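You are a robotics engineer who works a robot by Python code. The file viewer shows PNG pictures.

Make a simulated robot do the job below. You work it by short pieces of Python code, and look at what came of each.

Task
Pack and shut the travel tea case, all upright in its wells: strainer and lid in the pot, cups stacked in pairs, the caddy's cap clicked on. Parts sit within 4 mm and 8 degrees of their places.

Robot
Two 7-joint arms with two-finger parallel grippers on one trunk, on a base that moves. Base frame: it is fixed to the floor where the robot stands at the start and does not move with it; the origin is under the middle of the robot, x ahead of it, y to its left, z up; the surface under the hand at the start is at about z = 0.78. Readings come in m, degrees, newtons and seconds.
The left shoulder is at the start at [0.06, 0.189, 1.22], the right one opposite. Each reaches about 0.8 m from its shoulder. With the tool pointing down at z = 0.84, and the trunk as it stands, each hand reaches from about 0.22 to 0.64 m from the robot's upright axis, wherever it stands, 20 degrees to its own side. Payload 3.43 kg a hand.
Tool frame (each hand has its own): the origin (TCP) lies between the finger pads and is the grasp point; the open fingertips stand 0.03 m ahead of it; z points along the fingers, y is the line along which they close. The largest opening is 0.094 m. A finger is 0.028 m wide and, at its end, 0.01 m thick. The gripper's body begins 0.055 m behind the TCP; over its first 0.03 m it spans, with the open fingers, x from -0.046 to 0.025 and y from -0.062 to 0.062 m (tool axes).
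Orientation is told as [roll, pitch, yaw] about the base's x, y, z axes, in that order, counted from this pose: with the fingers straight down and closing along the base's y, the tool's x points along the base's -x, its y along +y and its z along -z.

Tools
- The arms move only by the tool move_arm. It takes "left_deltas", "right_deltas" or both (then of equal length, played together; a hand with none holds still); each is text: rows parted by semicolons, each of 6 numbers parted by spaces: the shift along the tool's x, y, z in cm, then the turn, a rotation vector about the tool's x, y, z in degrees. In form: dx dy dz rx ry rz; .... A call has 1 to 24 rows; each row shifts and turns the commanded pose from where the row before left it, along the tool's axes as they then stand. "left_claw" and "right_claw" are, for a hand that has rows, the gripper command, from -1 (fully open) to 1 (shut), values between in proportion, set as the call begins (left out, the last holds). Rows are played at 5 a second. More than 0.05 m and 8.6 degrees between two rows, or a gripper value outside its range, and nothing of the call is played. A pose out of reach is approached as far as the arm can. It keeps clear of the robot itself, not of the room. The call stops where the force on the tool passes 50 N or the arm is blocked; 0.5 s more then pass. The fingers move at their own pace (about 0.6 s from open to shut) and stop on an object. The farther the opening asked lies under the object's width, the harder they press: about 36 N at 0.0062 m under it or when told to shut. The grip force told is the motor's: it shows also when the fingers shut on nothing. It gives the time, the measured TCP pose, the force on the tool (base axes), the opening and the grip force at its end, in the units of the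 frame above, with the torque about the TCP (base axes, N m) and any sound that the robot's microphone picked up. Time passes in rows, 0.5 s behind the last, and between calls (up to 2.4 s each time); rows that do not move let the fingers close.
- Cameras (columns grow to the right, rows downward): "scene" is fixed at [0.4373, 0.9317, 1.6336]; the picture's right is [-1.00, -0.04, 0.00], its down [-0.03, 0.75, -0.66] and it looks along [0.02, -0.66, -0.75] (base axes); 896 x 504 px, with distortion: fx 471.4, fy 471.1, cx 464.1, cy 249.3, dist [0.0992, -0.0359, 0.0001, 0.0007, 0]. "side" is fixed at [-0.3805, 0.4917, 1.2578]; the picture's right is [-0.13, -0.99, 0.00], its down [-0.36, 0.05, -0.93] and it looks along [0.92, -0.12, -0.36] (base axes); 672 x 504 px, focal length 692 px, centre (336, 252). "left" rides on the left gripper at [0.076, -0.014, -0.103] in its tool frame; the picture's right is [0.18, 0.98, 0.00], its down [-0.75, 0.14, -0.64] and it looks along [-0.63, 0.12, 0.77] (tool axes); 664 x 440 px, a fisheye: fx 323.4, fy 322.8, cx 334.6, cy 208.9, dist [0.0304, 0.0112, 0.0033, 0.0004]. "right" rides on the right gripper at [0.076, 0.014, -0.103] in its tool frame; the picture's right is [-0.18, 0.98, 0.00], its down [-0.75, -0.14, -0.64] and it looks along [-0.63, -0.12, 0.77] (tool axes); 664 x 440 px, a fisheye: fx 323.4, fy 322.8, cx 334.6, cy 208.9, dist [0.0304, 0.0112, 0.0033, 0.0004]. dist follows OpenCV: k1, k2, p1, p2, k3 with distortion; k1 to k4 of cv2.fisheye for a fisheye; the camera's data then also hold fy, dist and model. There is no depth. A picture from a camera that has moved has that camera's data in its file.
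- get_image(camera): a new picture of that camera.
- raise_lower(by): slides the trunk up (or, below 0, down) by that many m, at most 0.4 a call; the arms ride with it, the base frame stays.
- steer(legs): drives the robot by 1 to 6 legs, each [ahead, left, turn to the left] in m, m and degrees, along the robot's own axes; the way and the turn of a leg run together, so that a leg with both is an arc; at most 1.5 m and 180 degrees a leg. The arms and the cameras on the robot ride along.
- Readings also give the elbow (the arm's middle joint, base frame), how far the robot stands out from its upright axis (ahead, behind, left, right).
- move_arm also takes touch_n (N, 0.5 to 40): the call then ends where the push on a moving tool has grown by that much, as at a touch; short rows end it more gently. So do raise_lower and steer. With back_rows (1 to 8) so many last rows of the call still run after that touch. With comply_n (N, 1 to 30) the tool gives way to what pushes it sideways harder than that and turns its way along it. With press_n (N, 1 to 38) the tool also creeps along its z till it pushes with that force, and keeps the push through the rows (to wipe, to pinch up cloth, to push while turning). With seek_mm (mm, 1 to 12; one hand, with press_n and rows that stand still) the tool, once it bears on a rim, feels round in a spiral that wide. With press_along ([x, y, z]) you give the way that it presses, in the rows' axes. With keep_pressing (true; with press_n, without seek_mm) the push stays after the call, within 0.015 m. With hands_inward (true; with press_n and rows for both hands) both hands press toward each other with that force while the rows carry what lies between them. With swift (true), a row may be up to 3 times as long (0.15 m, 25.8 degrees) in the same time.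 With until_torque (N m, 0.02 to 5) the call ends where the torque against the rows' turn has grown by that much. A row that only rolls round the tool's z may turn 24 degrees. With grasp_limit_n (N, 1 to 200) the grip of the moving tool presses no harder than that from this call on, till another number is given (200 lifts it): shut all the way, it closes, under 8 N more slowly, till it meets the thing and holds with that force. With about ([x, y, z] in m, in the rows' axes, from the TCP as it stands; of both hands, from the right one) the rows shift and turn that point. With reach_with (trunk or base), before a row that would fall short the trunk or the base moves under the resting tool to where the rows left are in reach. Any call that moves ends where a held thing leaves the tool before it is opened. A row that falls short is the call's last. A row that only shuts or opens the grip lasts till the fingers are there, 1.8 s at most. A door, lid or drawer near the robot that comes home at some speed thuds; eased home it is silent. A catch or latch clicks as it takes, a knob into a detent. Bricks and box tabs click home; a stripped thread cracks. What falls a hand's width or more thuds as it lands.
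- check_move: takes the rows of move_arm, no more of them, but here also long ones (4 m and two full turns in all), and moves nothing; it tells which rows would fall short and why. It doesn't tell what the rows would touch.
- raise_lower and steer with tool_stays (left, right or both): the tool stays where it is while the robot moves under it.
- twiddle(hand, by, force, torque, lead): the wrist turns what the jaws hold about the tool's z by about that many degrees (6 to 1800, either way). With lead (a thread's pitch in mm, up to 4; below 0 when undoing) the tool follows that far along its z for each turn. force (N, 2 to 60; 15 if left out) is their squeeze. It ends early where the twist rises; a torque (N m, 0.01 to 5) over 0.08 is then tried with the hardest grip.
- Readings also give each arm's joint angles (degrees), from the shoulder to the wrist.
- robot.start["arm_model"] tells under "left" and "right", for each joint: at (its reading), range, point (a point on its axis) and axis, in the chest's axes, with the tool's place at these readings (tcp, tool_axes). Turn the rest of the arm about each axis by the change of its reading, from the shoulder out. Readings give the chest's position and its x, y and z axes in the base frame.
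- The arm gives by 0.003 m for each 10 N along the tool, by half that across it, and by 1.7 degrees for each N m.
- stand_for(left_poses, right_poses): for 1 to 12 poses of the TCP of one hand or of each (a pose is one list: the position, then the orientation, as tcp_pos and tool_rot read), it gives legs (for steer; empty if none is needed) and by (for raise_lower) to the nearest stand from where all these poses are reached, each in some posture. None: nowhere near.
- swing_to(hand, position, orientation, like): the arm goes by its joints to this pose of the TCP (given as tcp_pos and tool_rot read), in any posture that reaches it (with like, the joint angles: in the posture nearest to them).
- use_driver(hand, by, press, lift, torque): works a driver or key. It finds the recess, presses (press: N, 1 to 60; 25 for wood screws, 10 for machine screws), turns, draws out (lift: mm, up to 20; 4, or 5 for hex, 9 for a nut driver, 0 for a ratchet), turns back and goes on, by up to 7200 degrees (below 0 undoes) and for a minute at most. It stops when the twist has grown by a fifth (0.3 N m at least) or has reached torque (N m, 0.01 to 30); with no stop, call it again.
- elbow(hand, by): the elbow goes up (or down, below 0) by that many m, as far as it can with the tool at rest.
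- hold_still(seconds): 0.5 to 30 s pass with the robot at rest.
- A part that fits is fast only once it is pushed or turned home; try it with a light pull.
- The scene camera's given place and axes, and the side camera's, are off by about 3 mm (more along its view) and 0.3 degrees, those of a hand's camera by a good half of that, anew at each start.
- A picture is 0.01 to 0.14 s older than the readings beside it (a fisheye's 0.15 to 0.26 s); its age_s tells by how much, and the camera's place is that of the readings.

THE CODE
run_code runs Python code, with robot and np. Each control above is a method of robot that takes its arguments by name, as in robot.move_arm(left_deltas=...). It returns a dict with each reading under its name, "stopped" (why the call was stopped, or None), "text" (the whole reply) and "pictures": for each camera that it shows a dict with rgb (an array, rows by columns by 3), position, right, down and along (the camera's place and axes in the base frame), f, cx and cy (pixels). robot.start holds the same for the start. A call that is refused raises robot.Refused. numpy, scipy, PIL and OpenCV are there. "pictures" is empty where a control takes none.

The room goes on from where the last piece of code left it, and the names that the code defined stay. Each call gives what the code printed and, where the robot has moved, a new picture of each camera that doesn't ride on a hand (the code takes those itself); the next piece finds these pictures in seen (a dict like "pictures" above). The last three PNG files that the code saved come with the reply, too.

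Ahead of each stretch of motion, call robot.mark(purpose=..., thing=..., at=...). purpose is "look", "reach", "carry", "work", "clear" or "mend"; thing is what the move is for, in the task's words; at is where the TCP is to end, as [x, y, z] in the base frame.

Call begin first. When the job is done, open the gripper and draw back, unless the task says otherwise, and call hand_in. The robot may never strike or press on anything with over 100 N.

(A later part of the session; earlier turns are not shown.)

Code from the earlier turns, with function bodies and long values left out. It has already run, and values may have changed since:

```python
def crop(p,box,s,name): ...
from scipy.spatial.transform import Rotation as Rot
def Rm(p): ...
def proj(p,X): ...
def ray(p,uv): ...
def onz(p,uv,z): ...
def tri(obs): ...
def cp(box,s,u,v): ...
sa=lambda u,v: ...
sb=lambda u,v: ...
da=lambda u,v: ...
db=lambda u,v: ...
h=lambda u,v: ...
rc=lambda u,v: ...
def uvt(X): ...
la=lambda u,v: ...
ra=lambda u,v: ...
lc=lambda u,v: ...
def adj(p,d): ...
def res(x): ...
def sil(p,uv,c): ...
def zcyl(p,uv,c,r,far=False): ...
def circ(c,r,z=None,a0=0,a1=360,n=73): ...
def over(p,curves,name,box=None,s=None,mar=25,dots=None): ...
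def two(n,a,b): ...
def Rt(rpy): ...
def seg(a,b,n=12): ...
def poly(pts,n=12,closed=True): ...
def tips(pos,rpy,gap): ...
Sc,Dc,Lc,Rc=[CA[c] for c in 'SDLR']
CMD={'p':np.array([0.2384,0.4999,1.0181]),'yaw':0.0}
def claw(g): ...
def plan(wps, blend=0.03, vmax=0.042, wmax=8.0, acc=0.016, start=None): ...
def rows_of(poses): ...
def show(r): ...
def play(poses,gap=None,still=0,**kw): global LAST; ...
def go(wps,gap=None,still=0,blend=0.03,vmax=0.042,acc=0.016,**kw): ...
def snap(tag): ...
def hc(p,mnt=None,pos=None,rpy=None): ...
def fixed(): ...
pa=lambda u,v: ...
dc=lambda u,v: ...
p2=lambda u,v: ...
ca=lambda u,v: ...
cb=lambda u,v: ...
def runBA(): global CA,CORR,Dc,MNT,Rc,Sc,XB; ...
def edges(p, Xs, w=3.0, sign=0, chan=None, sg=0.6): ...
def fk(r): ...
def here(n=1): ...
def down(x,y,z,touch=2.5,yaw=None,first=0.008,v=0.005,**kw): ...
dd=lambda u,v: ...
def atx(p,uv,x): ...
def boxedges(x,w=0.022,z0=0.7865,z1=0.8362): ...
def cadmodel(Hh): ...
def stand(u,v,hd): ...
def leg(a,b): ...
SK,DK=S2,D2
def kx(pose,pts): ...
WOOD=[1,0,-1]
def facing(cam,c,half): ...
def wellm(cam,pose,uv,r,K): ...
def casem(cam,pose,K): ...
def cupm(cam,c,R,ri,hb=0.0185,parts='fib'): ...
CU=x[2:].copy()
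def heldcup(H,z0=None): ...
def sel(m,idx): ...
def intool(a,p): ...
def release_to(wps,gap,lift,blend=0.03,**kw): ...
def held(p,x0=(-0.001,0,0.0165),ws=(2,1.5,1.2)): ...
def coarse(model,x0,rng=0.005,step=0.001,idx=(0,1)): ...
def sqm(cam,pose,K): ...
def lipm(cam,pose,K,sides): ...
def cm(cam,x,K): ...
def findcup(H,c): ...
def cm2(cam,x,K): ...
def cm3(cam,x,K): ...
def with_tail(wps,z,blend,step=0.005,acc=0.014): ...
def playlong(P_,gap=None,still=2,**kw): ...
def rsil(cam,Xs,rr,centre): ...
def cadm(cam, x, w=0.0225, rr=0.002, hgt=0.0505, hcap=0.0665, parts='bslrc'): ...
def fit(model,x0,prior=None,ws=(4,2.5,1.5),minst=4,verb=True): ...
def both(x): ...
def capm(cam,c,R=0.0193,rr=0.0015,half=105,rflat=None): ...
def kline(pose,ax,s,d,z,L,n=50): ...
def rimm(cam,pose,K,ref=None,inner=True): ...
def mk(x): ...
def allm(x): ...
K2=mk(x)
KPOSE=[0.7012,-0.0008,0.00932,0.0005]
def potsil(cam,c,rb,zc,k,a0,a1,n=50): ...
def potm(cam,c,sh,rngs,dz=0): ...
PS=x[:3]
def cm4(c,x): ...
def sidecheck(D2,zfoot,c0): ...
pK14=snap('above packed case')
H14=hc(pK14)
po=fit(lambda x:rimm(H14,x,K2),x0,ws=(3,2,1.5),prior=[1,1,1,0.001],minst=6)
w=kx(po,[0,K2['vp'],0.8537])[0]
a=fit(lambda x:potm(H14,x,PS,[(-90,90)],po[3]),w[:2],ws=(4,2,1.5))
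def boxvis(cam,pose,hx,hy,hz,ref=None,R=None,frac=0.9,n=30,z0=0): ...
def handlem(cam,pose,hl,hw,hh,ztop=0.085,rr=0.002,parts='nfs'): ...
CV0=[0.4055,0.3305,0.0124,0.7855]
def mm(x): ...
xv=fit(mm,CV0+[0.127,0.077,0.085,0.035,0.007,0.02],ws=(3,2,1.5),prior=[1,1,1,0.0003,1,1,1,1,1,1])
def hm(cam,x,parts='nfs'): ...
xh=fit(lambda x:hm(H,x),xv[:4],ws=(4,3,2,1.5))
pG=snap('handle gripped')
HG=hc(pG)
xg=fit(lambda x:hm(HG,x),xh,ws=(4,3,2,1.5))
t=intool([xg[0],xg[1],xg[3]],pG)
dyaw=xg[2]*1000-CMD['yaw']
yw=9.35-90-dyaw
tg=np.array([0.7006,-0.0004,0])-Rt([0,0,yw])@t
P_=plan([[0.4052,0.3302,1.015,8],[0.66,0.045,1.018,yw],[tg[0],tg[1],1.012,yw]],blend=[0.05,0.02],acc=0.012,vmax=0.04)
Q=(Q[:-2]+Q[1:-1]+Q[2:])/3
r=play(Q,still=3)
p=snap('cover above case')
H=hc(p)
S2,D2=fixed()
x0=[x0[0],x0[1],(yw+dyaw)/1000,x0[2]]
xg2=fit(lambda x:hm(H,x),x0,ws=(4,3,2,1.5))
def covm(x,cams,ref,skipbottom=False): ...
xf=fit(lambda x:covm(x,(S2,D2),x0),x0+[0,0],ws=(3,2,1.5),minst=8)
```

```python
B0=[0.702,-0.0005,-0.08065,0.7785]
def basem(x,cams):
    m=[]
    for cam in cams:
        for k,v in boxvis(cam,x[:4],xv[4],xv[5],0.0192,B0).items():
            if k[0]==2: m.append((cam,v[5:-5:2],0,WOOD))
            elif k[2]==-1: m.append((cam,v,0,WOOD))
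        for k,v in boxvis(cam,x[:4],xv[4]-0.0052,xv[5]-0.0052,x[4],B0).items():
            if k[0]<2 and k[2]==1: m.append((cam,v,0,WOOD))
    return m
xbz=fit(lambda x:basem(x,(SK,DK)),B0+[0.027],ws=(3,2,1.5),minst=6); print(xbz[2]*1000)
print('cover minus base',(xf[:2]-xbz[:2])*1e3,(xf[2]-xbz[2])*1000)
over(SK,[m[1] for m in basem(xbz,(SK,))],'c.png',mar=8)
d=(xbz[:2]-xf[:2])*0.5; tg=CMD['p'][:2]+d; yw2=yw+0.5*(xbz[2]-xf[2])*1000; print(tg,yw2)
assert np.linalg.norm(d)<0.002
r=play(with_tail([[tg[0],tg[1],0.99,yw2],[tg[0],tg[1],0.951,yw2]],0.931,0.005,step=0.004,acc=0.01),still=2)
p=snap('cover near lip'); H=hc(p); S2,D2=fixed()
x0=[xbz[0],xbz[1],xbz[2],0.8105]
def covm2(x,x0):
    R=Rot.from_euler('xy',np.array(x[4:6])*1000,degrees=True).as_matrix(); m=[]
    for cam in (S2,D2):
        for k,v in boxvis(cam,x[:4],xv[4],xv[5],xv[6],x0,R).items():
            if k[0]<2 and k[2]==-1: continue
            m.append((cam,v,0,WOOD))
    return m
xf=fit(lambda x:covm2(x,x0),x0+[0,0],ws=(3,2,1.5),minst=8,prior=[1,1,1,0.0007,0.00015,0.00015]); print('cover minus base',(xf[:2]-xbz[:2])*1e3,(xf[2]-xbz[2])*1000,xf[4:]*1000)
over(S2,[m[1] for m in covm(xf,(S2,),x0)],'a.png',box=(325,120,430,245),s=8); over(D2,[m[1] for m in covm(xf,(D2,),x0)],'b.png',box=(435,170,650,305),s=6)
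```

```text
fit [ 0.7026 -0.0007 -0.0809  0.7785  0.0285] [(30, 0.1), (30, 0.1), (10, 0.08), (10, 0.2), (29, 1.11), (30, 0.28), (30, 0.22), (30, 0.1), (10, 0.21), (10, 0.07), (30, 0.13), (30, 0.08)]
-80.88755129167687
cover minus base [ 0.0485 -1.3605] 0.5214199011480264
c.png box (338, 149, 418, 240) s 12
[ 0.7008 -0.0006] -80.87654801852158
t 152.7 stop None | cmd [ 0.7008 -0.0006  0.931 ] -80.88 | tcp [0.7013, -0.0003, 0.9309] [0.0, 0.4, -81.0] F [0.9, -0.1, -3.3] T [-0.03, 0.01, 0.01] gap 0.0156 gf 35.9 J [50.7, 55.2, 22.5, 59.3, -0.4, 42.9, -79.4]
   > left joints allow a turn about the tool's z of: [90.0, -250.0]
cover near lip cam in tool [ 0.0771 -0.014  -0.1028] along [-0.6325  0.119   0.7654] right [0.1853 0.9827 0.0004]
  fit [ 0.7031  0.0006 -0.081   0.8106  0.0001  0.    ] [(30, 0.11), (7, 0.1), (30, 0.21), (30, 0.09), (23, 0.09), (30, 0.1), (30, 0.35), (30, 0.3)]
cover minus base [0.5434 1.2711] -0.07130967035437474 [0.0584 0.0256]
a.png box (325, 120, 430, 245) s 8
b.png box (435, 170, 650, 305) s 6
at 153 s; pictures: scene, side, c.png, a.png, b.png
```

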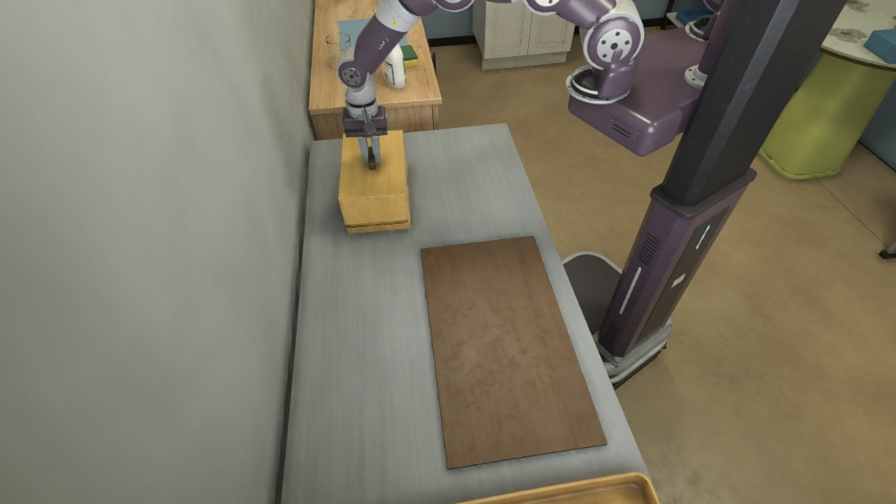

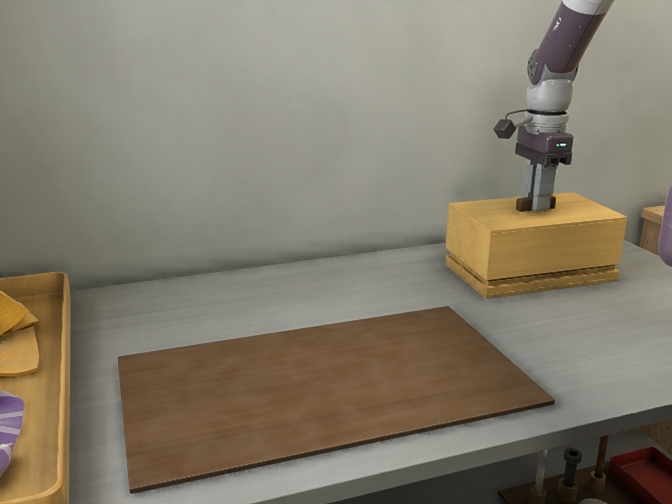

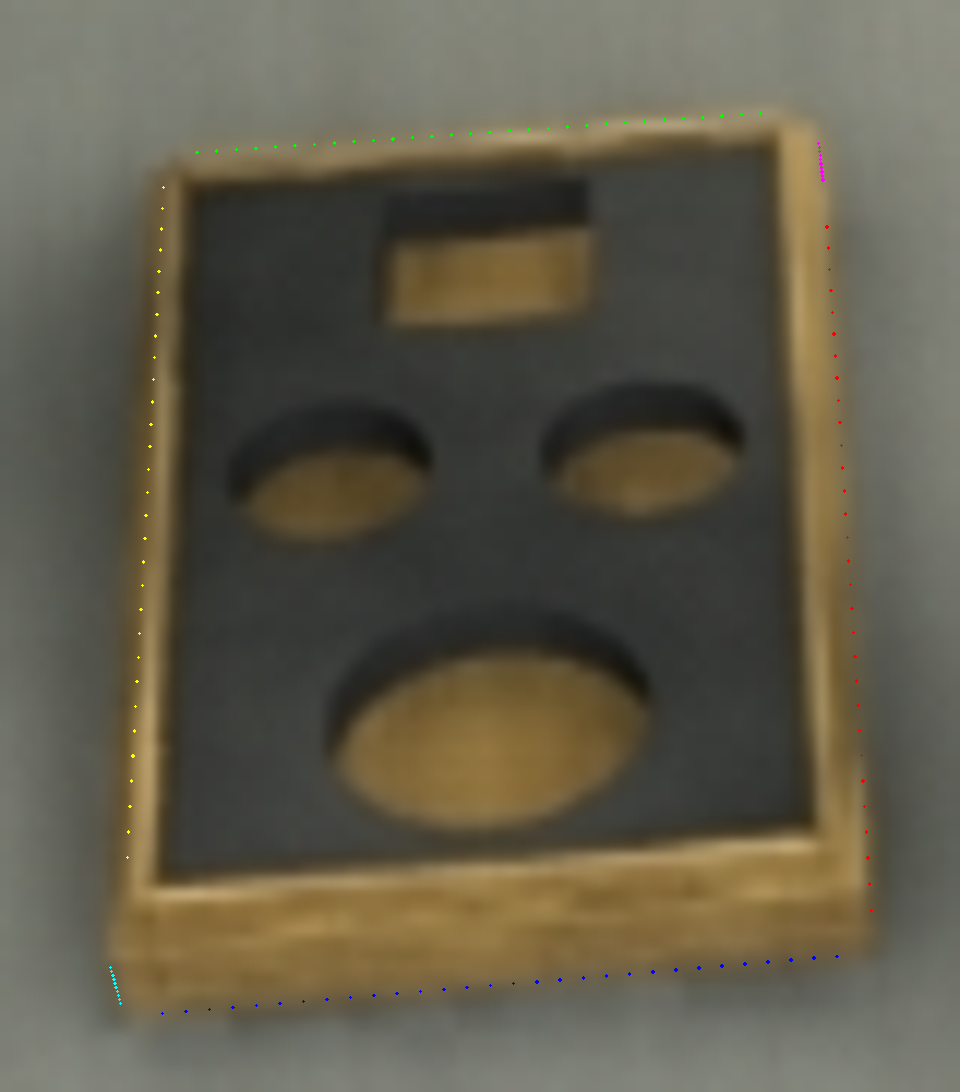

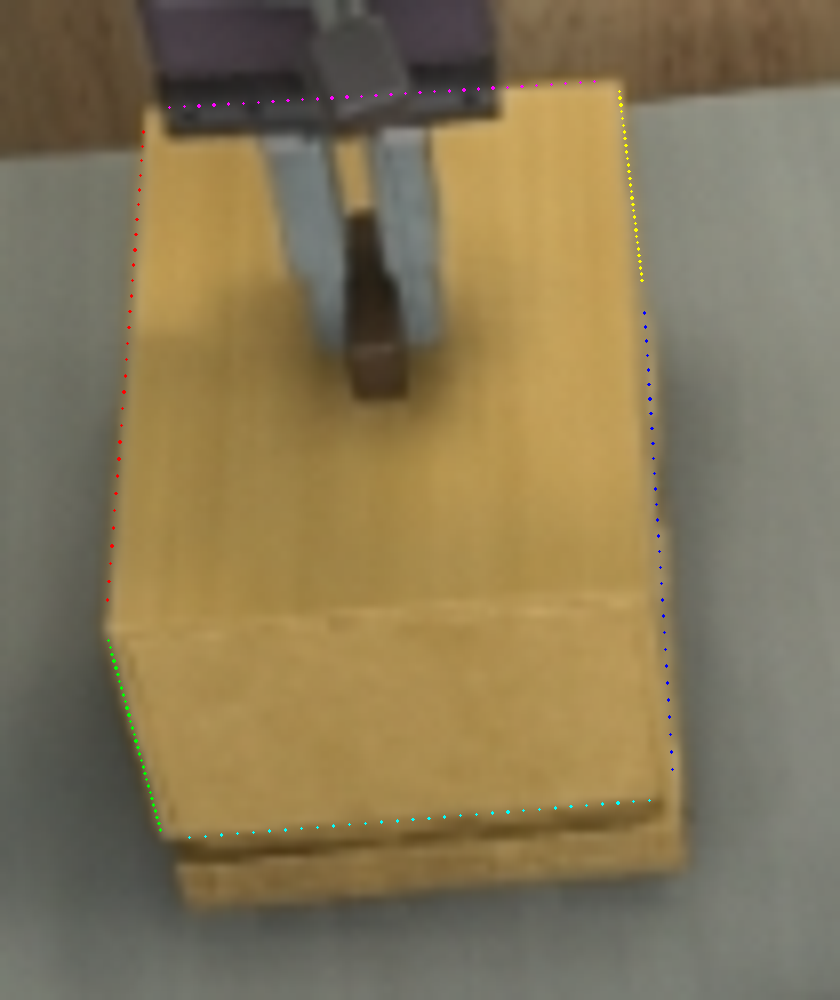

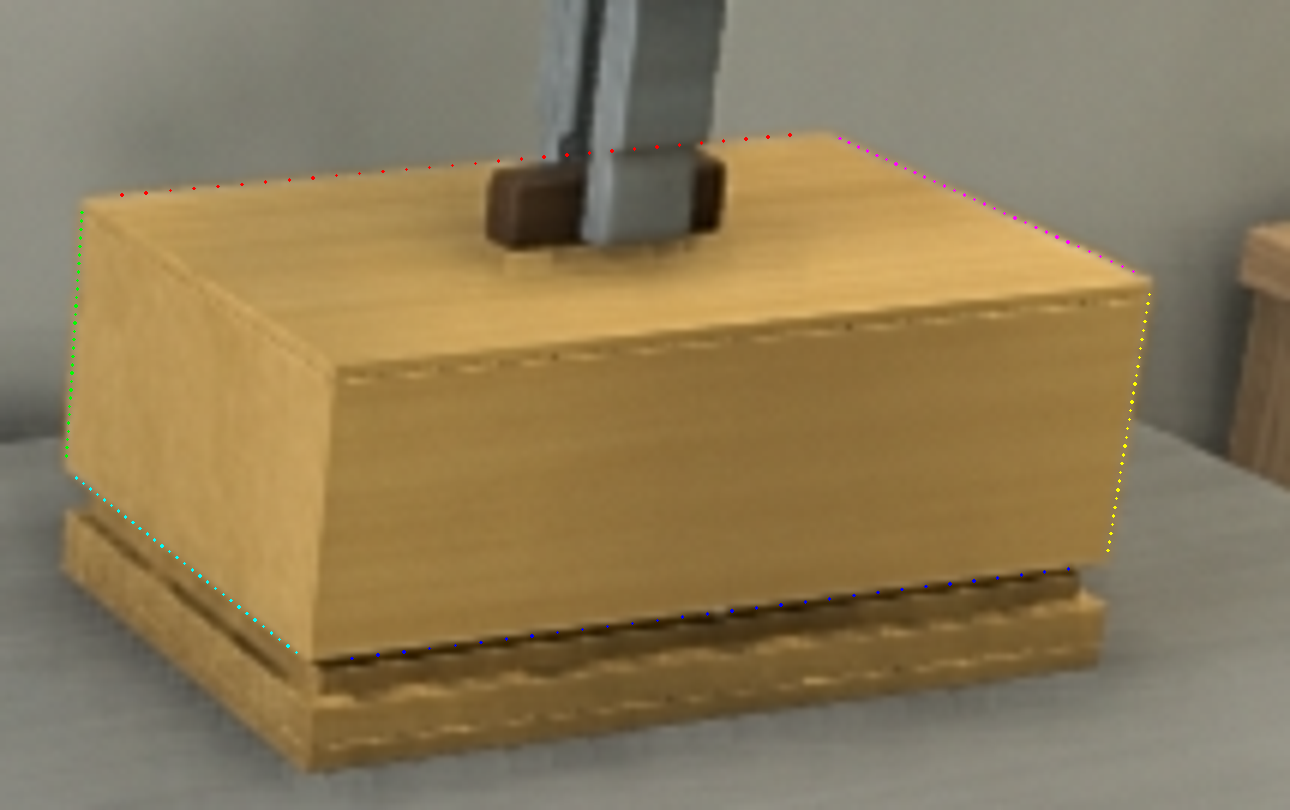

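```python
robot.mark(purpose='carry',thing="case's cover",at=[0.7005,-0.0018,0.918])
down(0.7005,-0.0018,0.913,yaw=-80.72,first=0.0015,v=0.002,touch=7)
p=snap('cover on'); H=hc(p); S2,D2=fixed()
x0=[xbz[0],xbz[1],xbz[2],CMD['p'][2]-0.1202]
xf=fit(lambda x:covm2(x,x0),x0+[0,0],ws=(3,2,1.5),minst=8,prior=[1,1,1,0.0007,0.0005,0.0005]); print('cover minus base',(xf[:2]-xbz[:2])*1e3,(xf[2]-xbz[2])*1000,xf[4:]*1000)
crop(S2,(325,120,430,245),8,'a.png'); crop(D2,(435,170,650,305),6,'b.png')
```

```text
t 155.4 stop stopped in row 10 (left hand): the force on the tool changed by as much as was asked; the commanded pose now lies on the row's line, as far along as the tool got | cmd [ 0.7005 -0.0018  0.913 ] -80.72 | tcp [0.6991, -0.0012, 0.9175] [0.0, 0.3, -81.0] F [0.4, 1.0, -0.3] T [-0.03, 0.24, 0.12] gap 0.0156 gf 36.2 J [50.5, 57.0, 22.6, 58.3, -0.3, 42.0, -79.3]
   > left joints allow a turn about the tool's z of: [90.0, -250.0]
   > stopped in row 10 (left hand): the force on the tool changed by as much as was asked; the commanded pose now lies on the row's line, as far along as the tool got
z now 0.9179095770327814
cover on cam in tool [ 0.0741 -0.0126 -0.1023] along [-0.6327  0.1187  0.7652] right [ 0.184   0.983  -0.0004]
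  fit [ 0.7029 -0.0011 -0.081   0.7977  0.0001 -0.0002] [(30, 0.1), (7, 0.11), (30, 0.2), (30, 0.1), (23, 0.1), (30, 0.09), (30, 0.3), (30, 0.31)]
cover minus base [ 0.3106 -0.3857] -0.1559616046114265 [ 0.061  -0.1568]
at 155 s; pictures: scene, side, a.png, b.png
```

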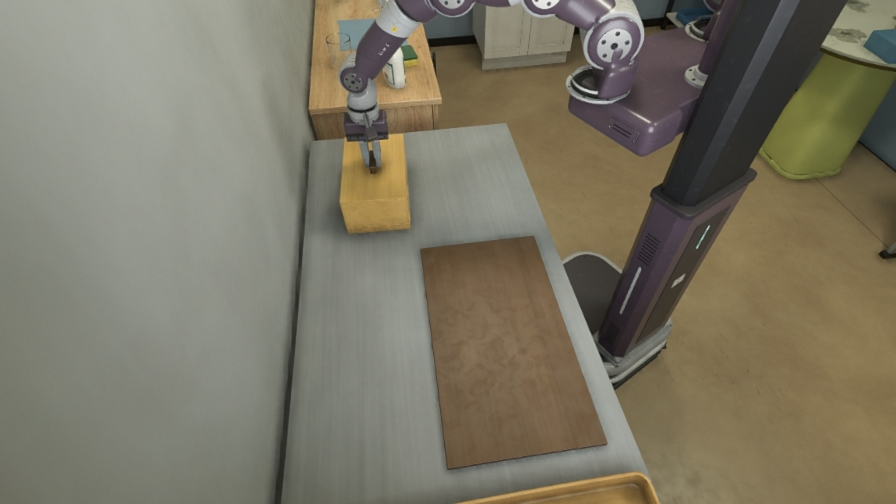

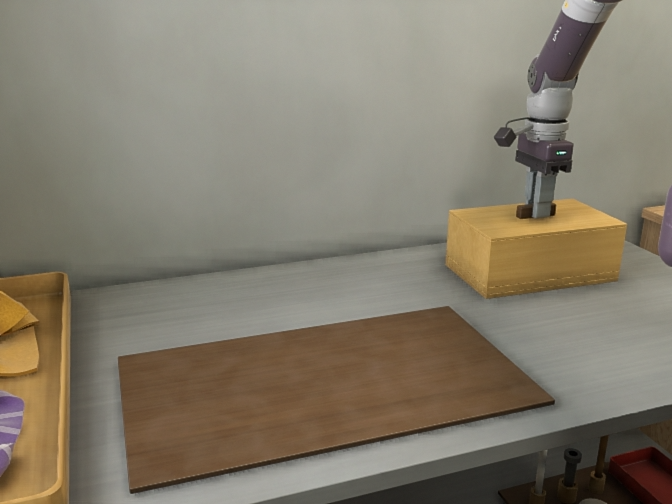

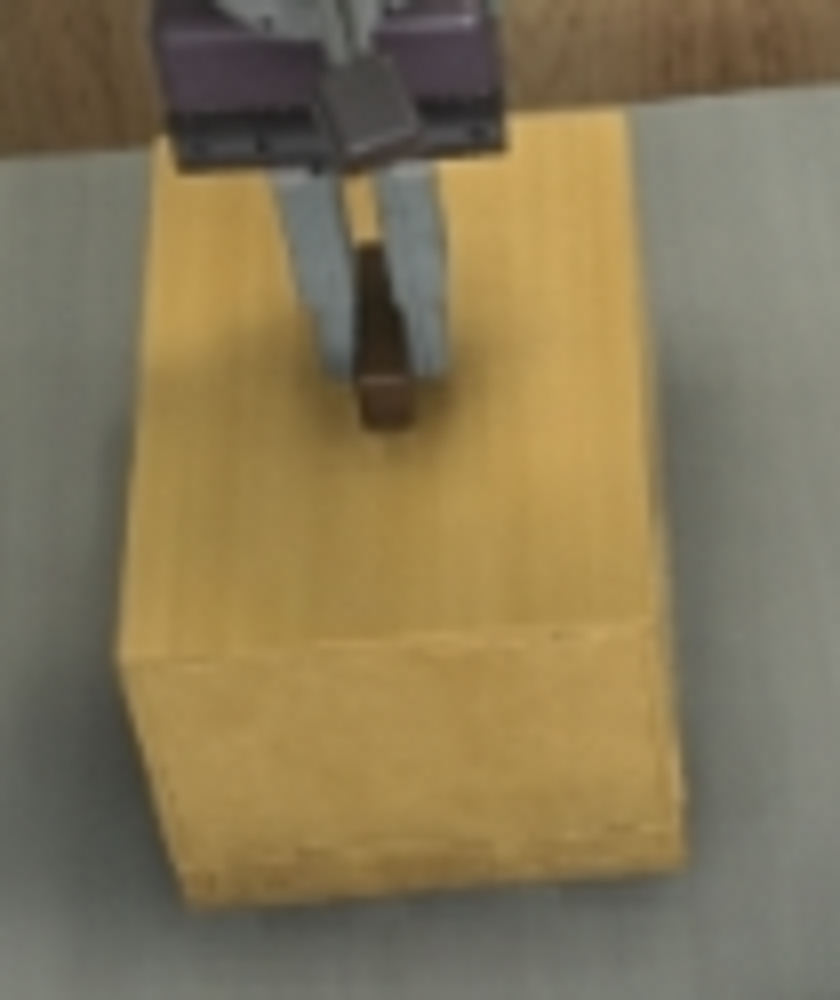

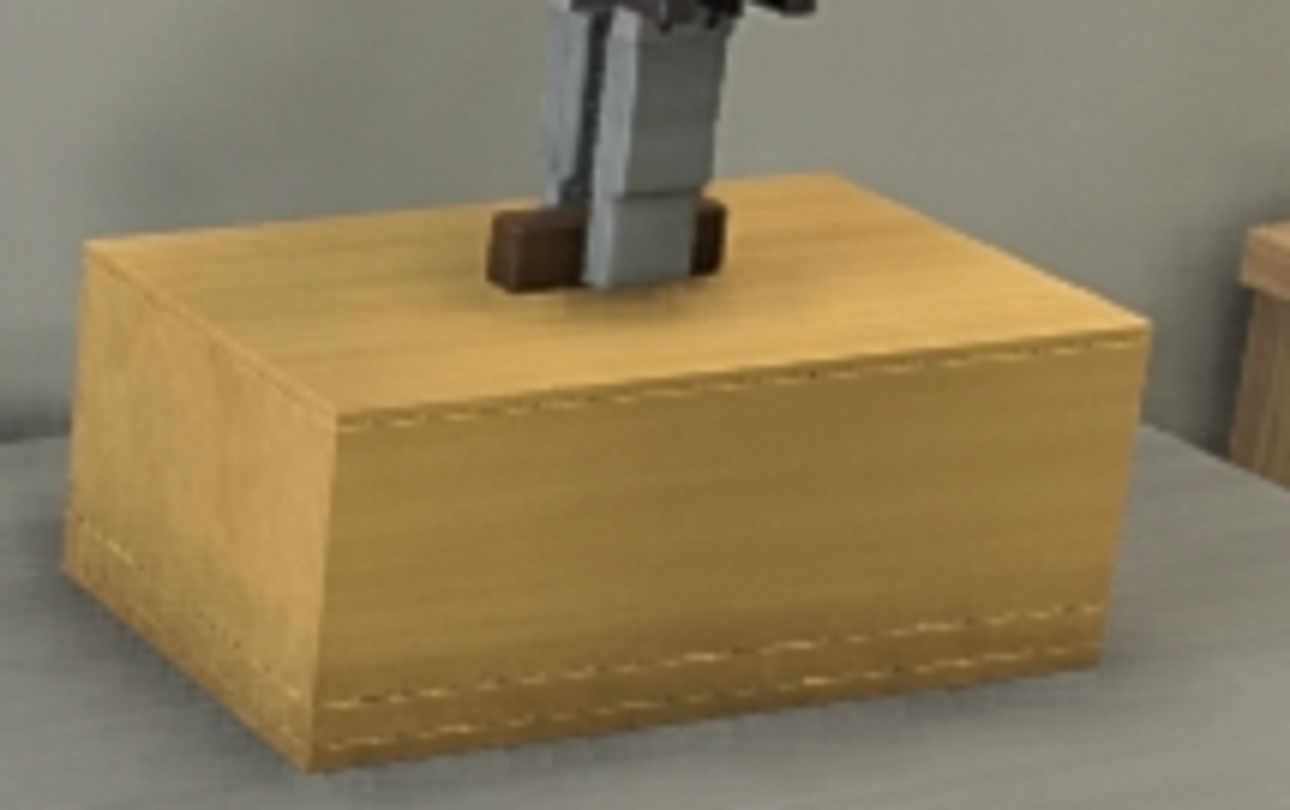

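```python
robot.mark(purpose='work',thing="case's cover",at=[0.7005,-0.0018,0.9175])
r=play(here(7),press_n=20)
S2,D2=fixed()
xf=fit(lambda x:covm2(x,x0),x0+[0,0],ws=(3,2,1.5),minst=8,prior=[1,1,1,0.002,0.0005,0.0005]); print('cover minus base',(xf[:2]-xbz[:2])*1e3,(xf[2]-xbz[2])*1000,xf[4:]*1000)
```

```text
t 156.9 stop None | cmd [ 0.7005 -0.0018  0.9179] -80.72 | tcp [0.6999, -0.0014, 0.9185] [0.1, 0.4, -80.9] F [-0.7, 0.9, 16.2] T [0.16, 0.12, 0.06] gap 0.0156 gf 36.1 J [50.5, 57.7, 22.3, 57.7, -0.5, 42.3, -79.1]
   > left joints allow a turn about the tool's z of: [90.0, -250.0]
  fit [ 0.7025 -0.0005 -0.081   0.7977  0.0001 -0.0002] [(30, 0.1), (7, 0.2), (30, 0.2), (30, 0.1), (23, 0.1), (30, 0.1), (30, 0.31), (30, 0.29)]
cover minus base [-0.1218  0.1804] -0.06865641088255048 [ 0.1023 -0.1537]
at 157 s; pictures: scene, side
```

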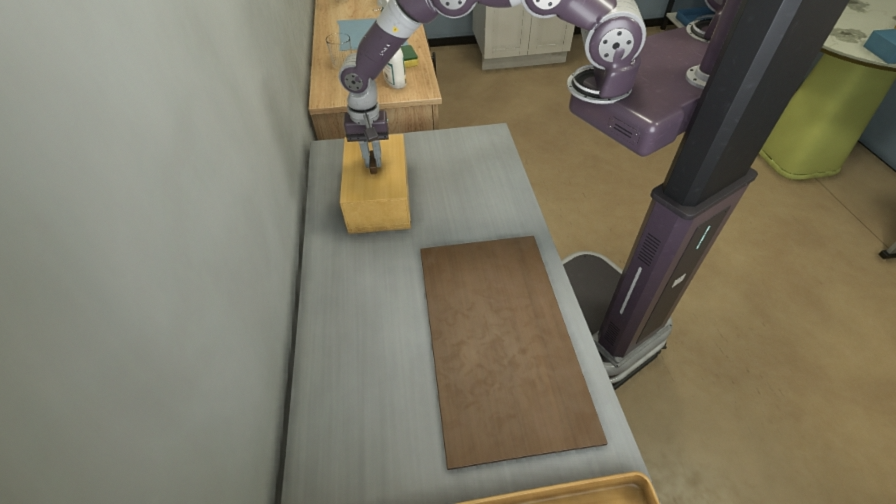

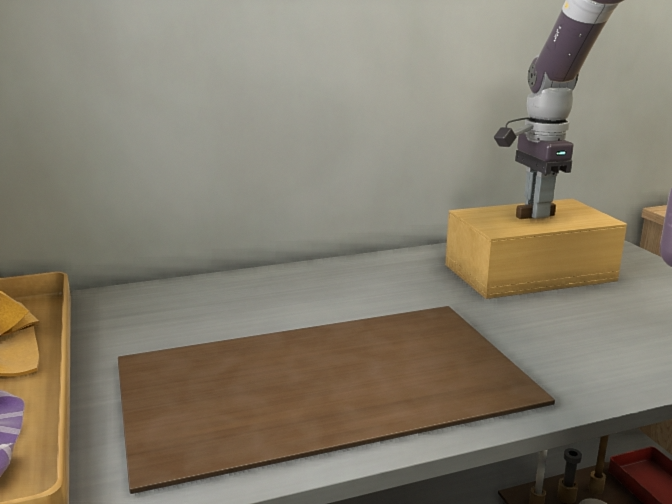

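```python
CMD['p'][2]=0.9179-0.007; x_,y_=CMD['p'][:2]; yw=CMD['yaw']
robot.mark(purpose='clear',thing="case's cover",at=[0.58,0.02,1.04])
play(np.array([[x_,y_,0.9145,yw],[x_,y_,0.9176,yw]]))
play(np.vstack([here(2),plan([[x_,y_,1.01,yw],[0.58,0.02,1.04,yw]],blend=0.04)]),gap=0.094,still=1)
S2,D2=fixed()
xf=fit(lambda x:covm2(x,x0),x0+[0,0],ws=(3,2,1.5),minst=8,prior=[1,1,1,0.002,0.0005,0.0005]); print('cover minus base',(xf[:2]-xbz[:2])*1e3,(xf[2]-xbz[2])*1000,xf[4:]*1000)
crop(S2,(325,120,430,245),8,'a.png'); crop(D2,(435,170,650,305),6,'b.png')
```

```text
t 157.6 stop None | cmd [ 0.7005 -0.0018  0.9176] -80.72 | tcp [0.6999, -0.0015, 0.9185] [0.1, 0.4, -80.9] F [-1.1, 0.6, 4.0] T [0.21, 0.08, 0.08] gap 0.0156 gf 36.4 J [50.5, 57.1, 22.6, 58.2, -0.5, 41.9, -79.0]
   > left joints allow a turn about the tool's z of: [90.0, -250.0]
t 161.0 stop None | cmd [0.58 0.02 1.04] -80.72 | tcp [0.5802, 0.0209, 1.0395] [0.0, 0.4, -80.9] F [0.9, 0.0, -0.6] T [0.04, 0.02, 0.01] gap 0.0939 gf 0.0 J [53.3, 18.6, 32.7, 93.0, -0.5, 35.8, -81.9]
   > left joints allow a turn about the tool's z of: [90.0, -250.0]
  fit [ 0.7028 -0.0008 -0.081   0.7978  0.0002 -0.0002] [(30, 0.09), (30, 0.1), (30, 0.21), (30, 0.11), (30, 0.11), (30, 0.1), (30, 0.3), (30, 0.3)]
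cover minus base [ 0.2105 -0.0937] -0.07811282544667453 [ 0.1899 -0.1609]
at 161 s; pictures: scene, side, a.png, b.png
```

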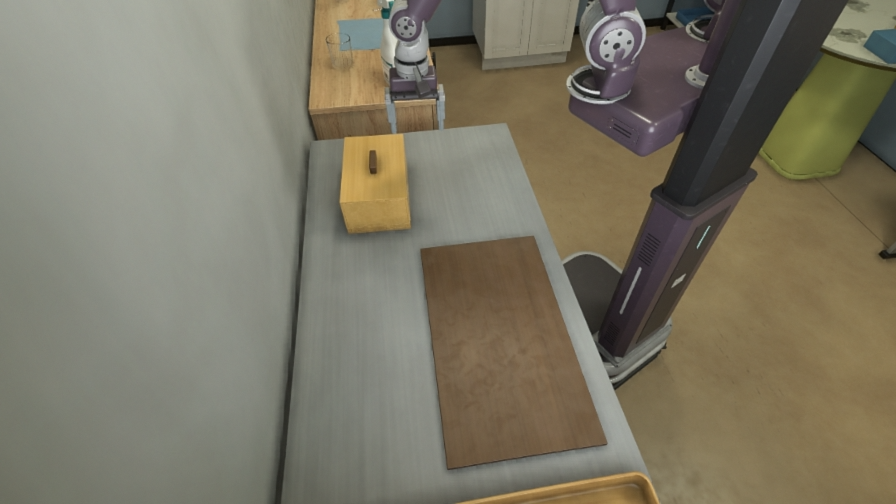

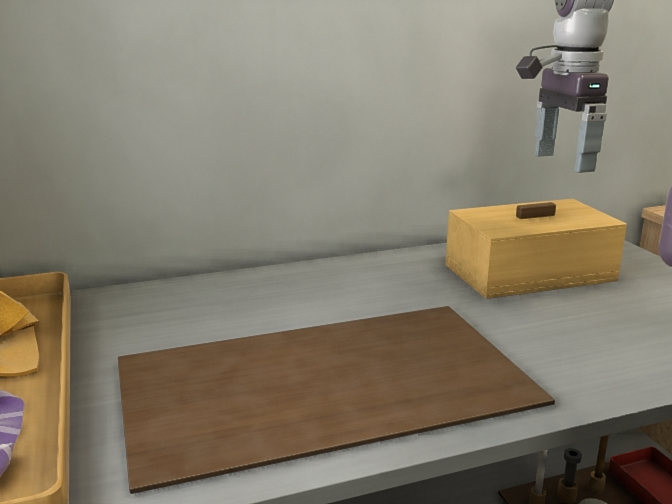

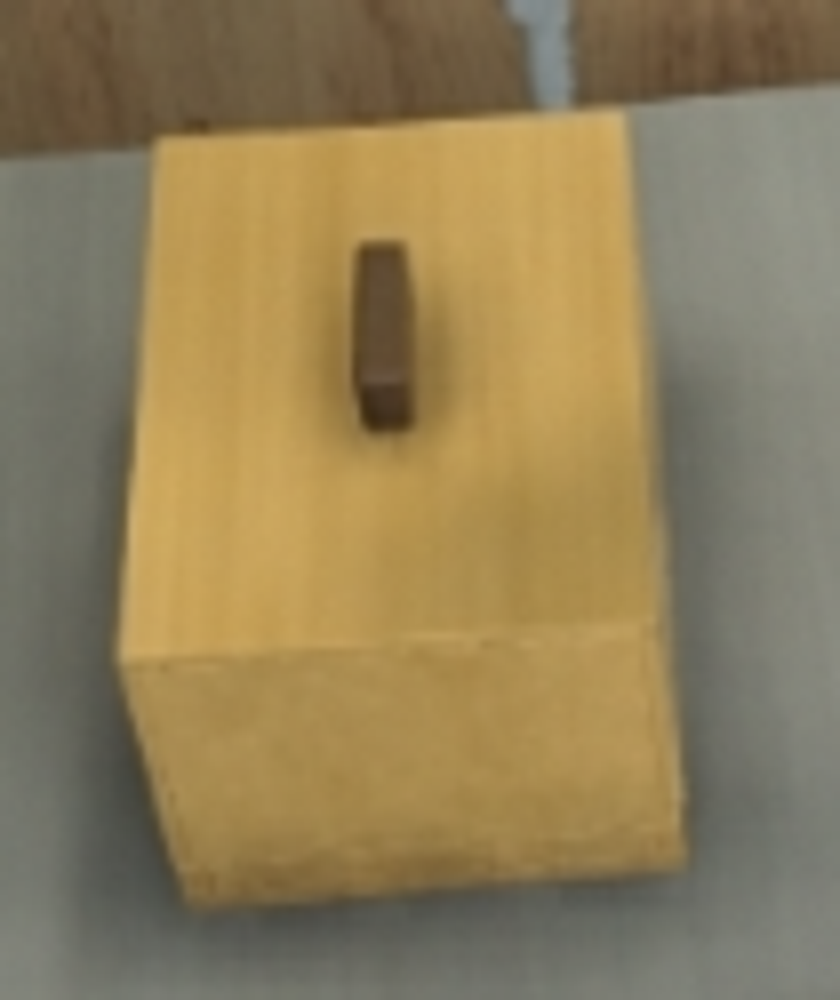

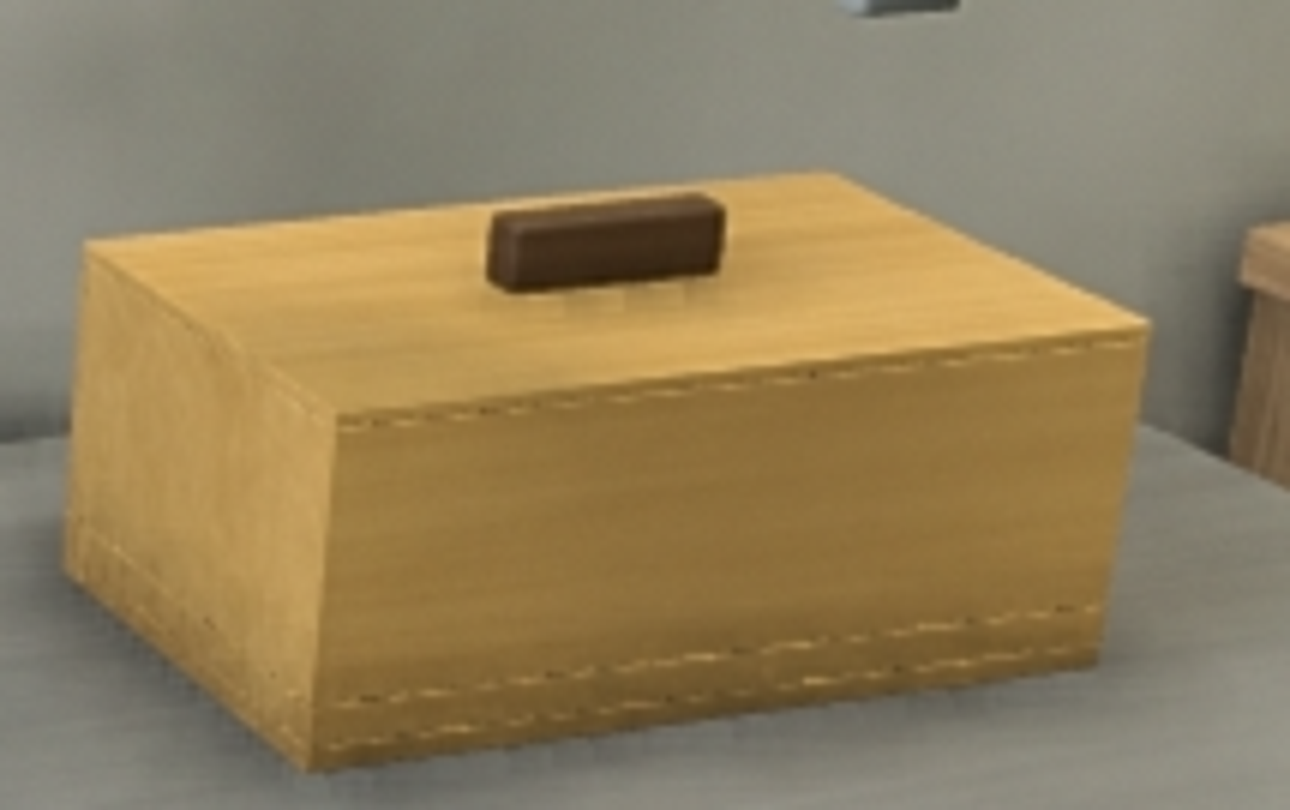

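Request:
hand_in()

```text
Handed in.
```

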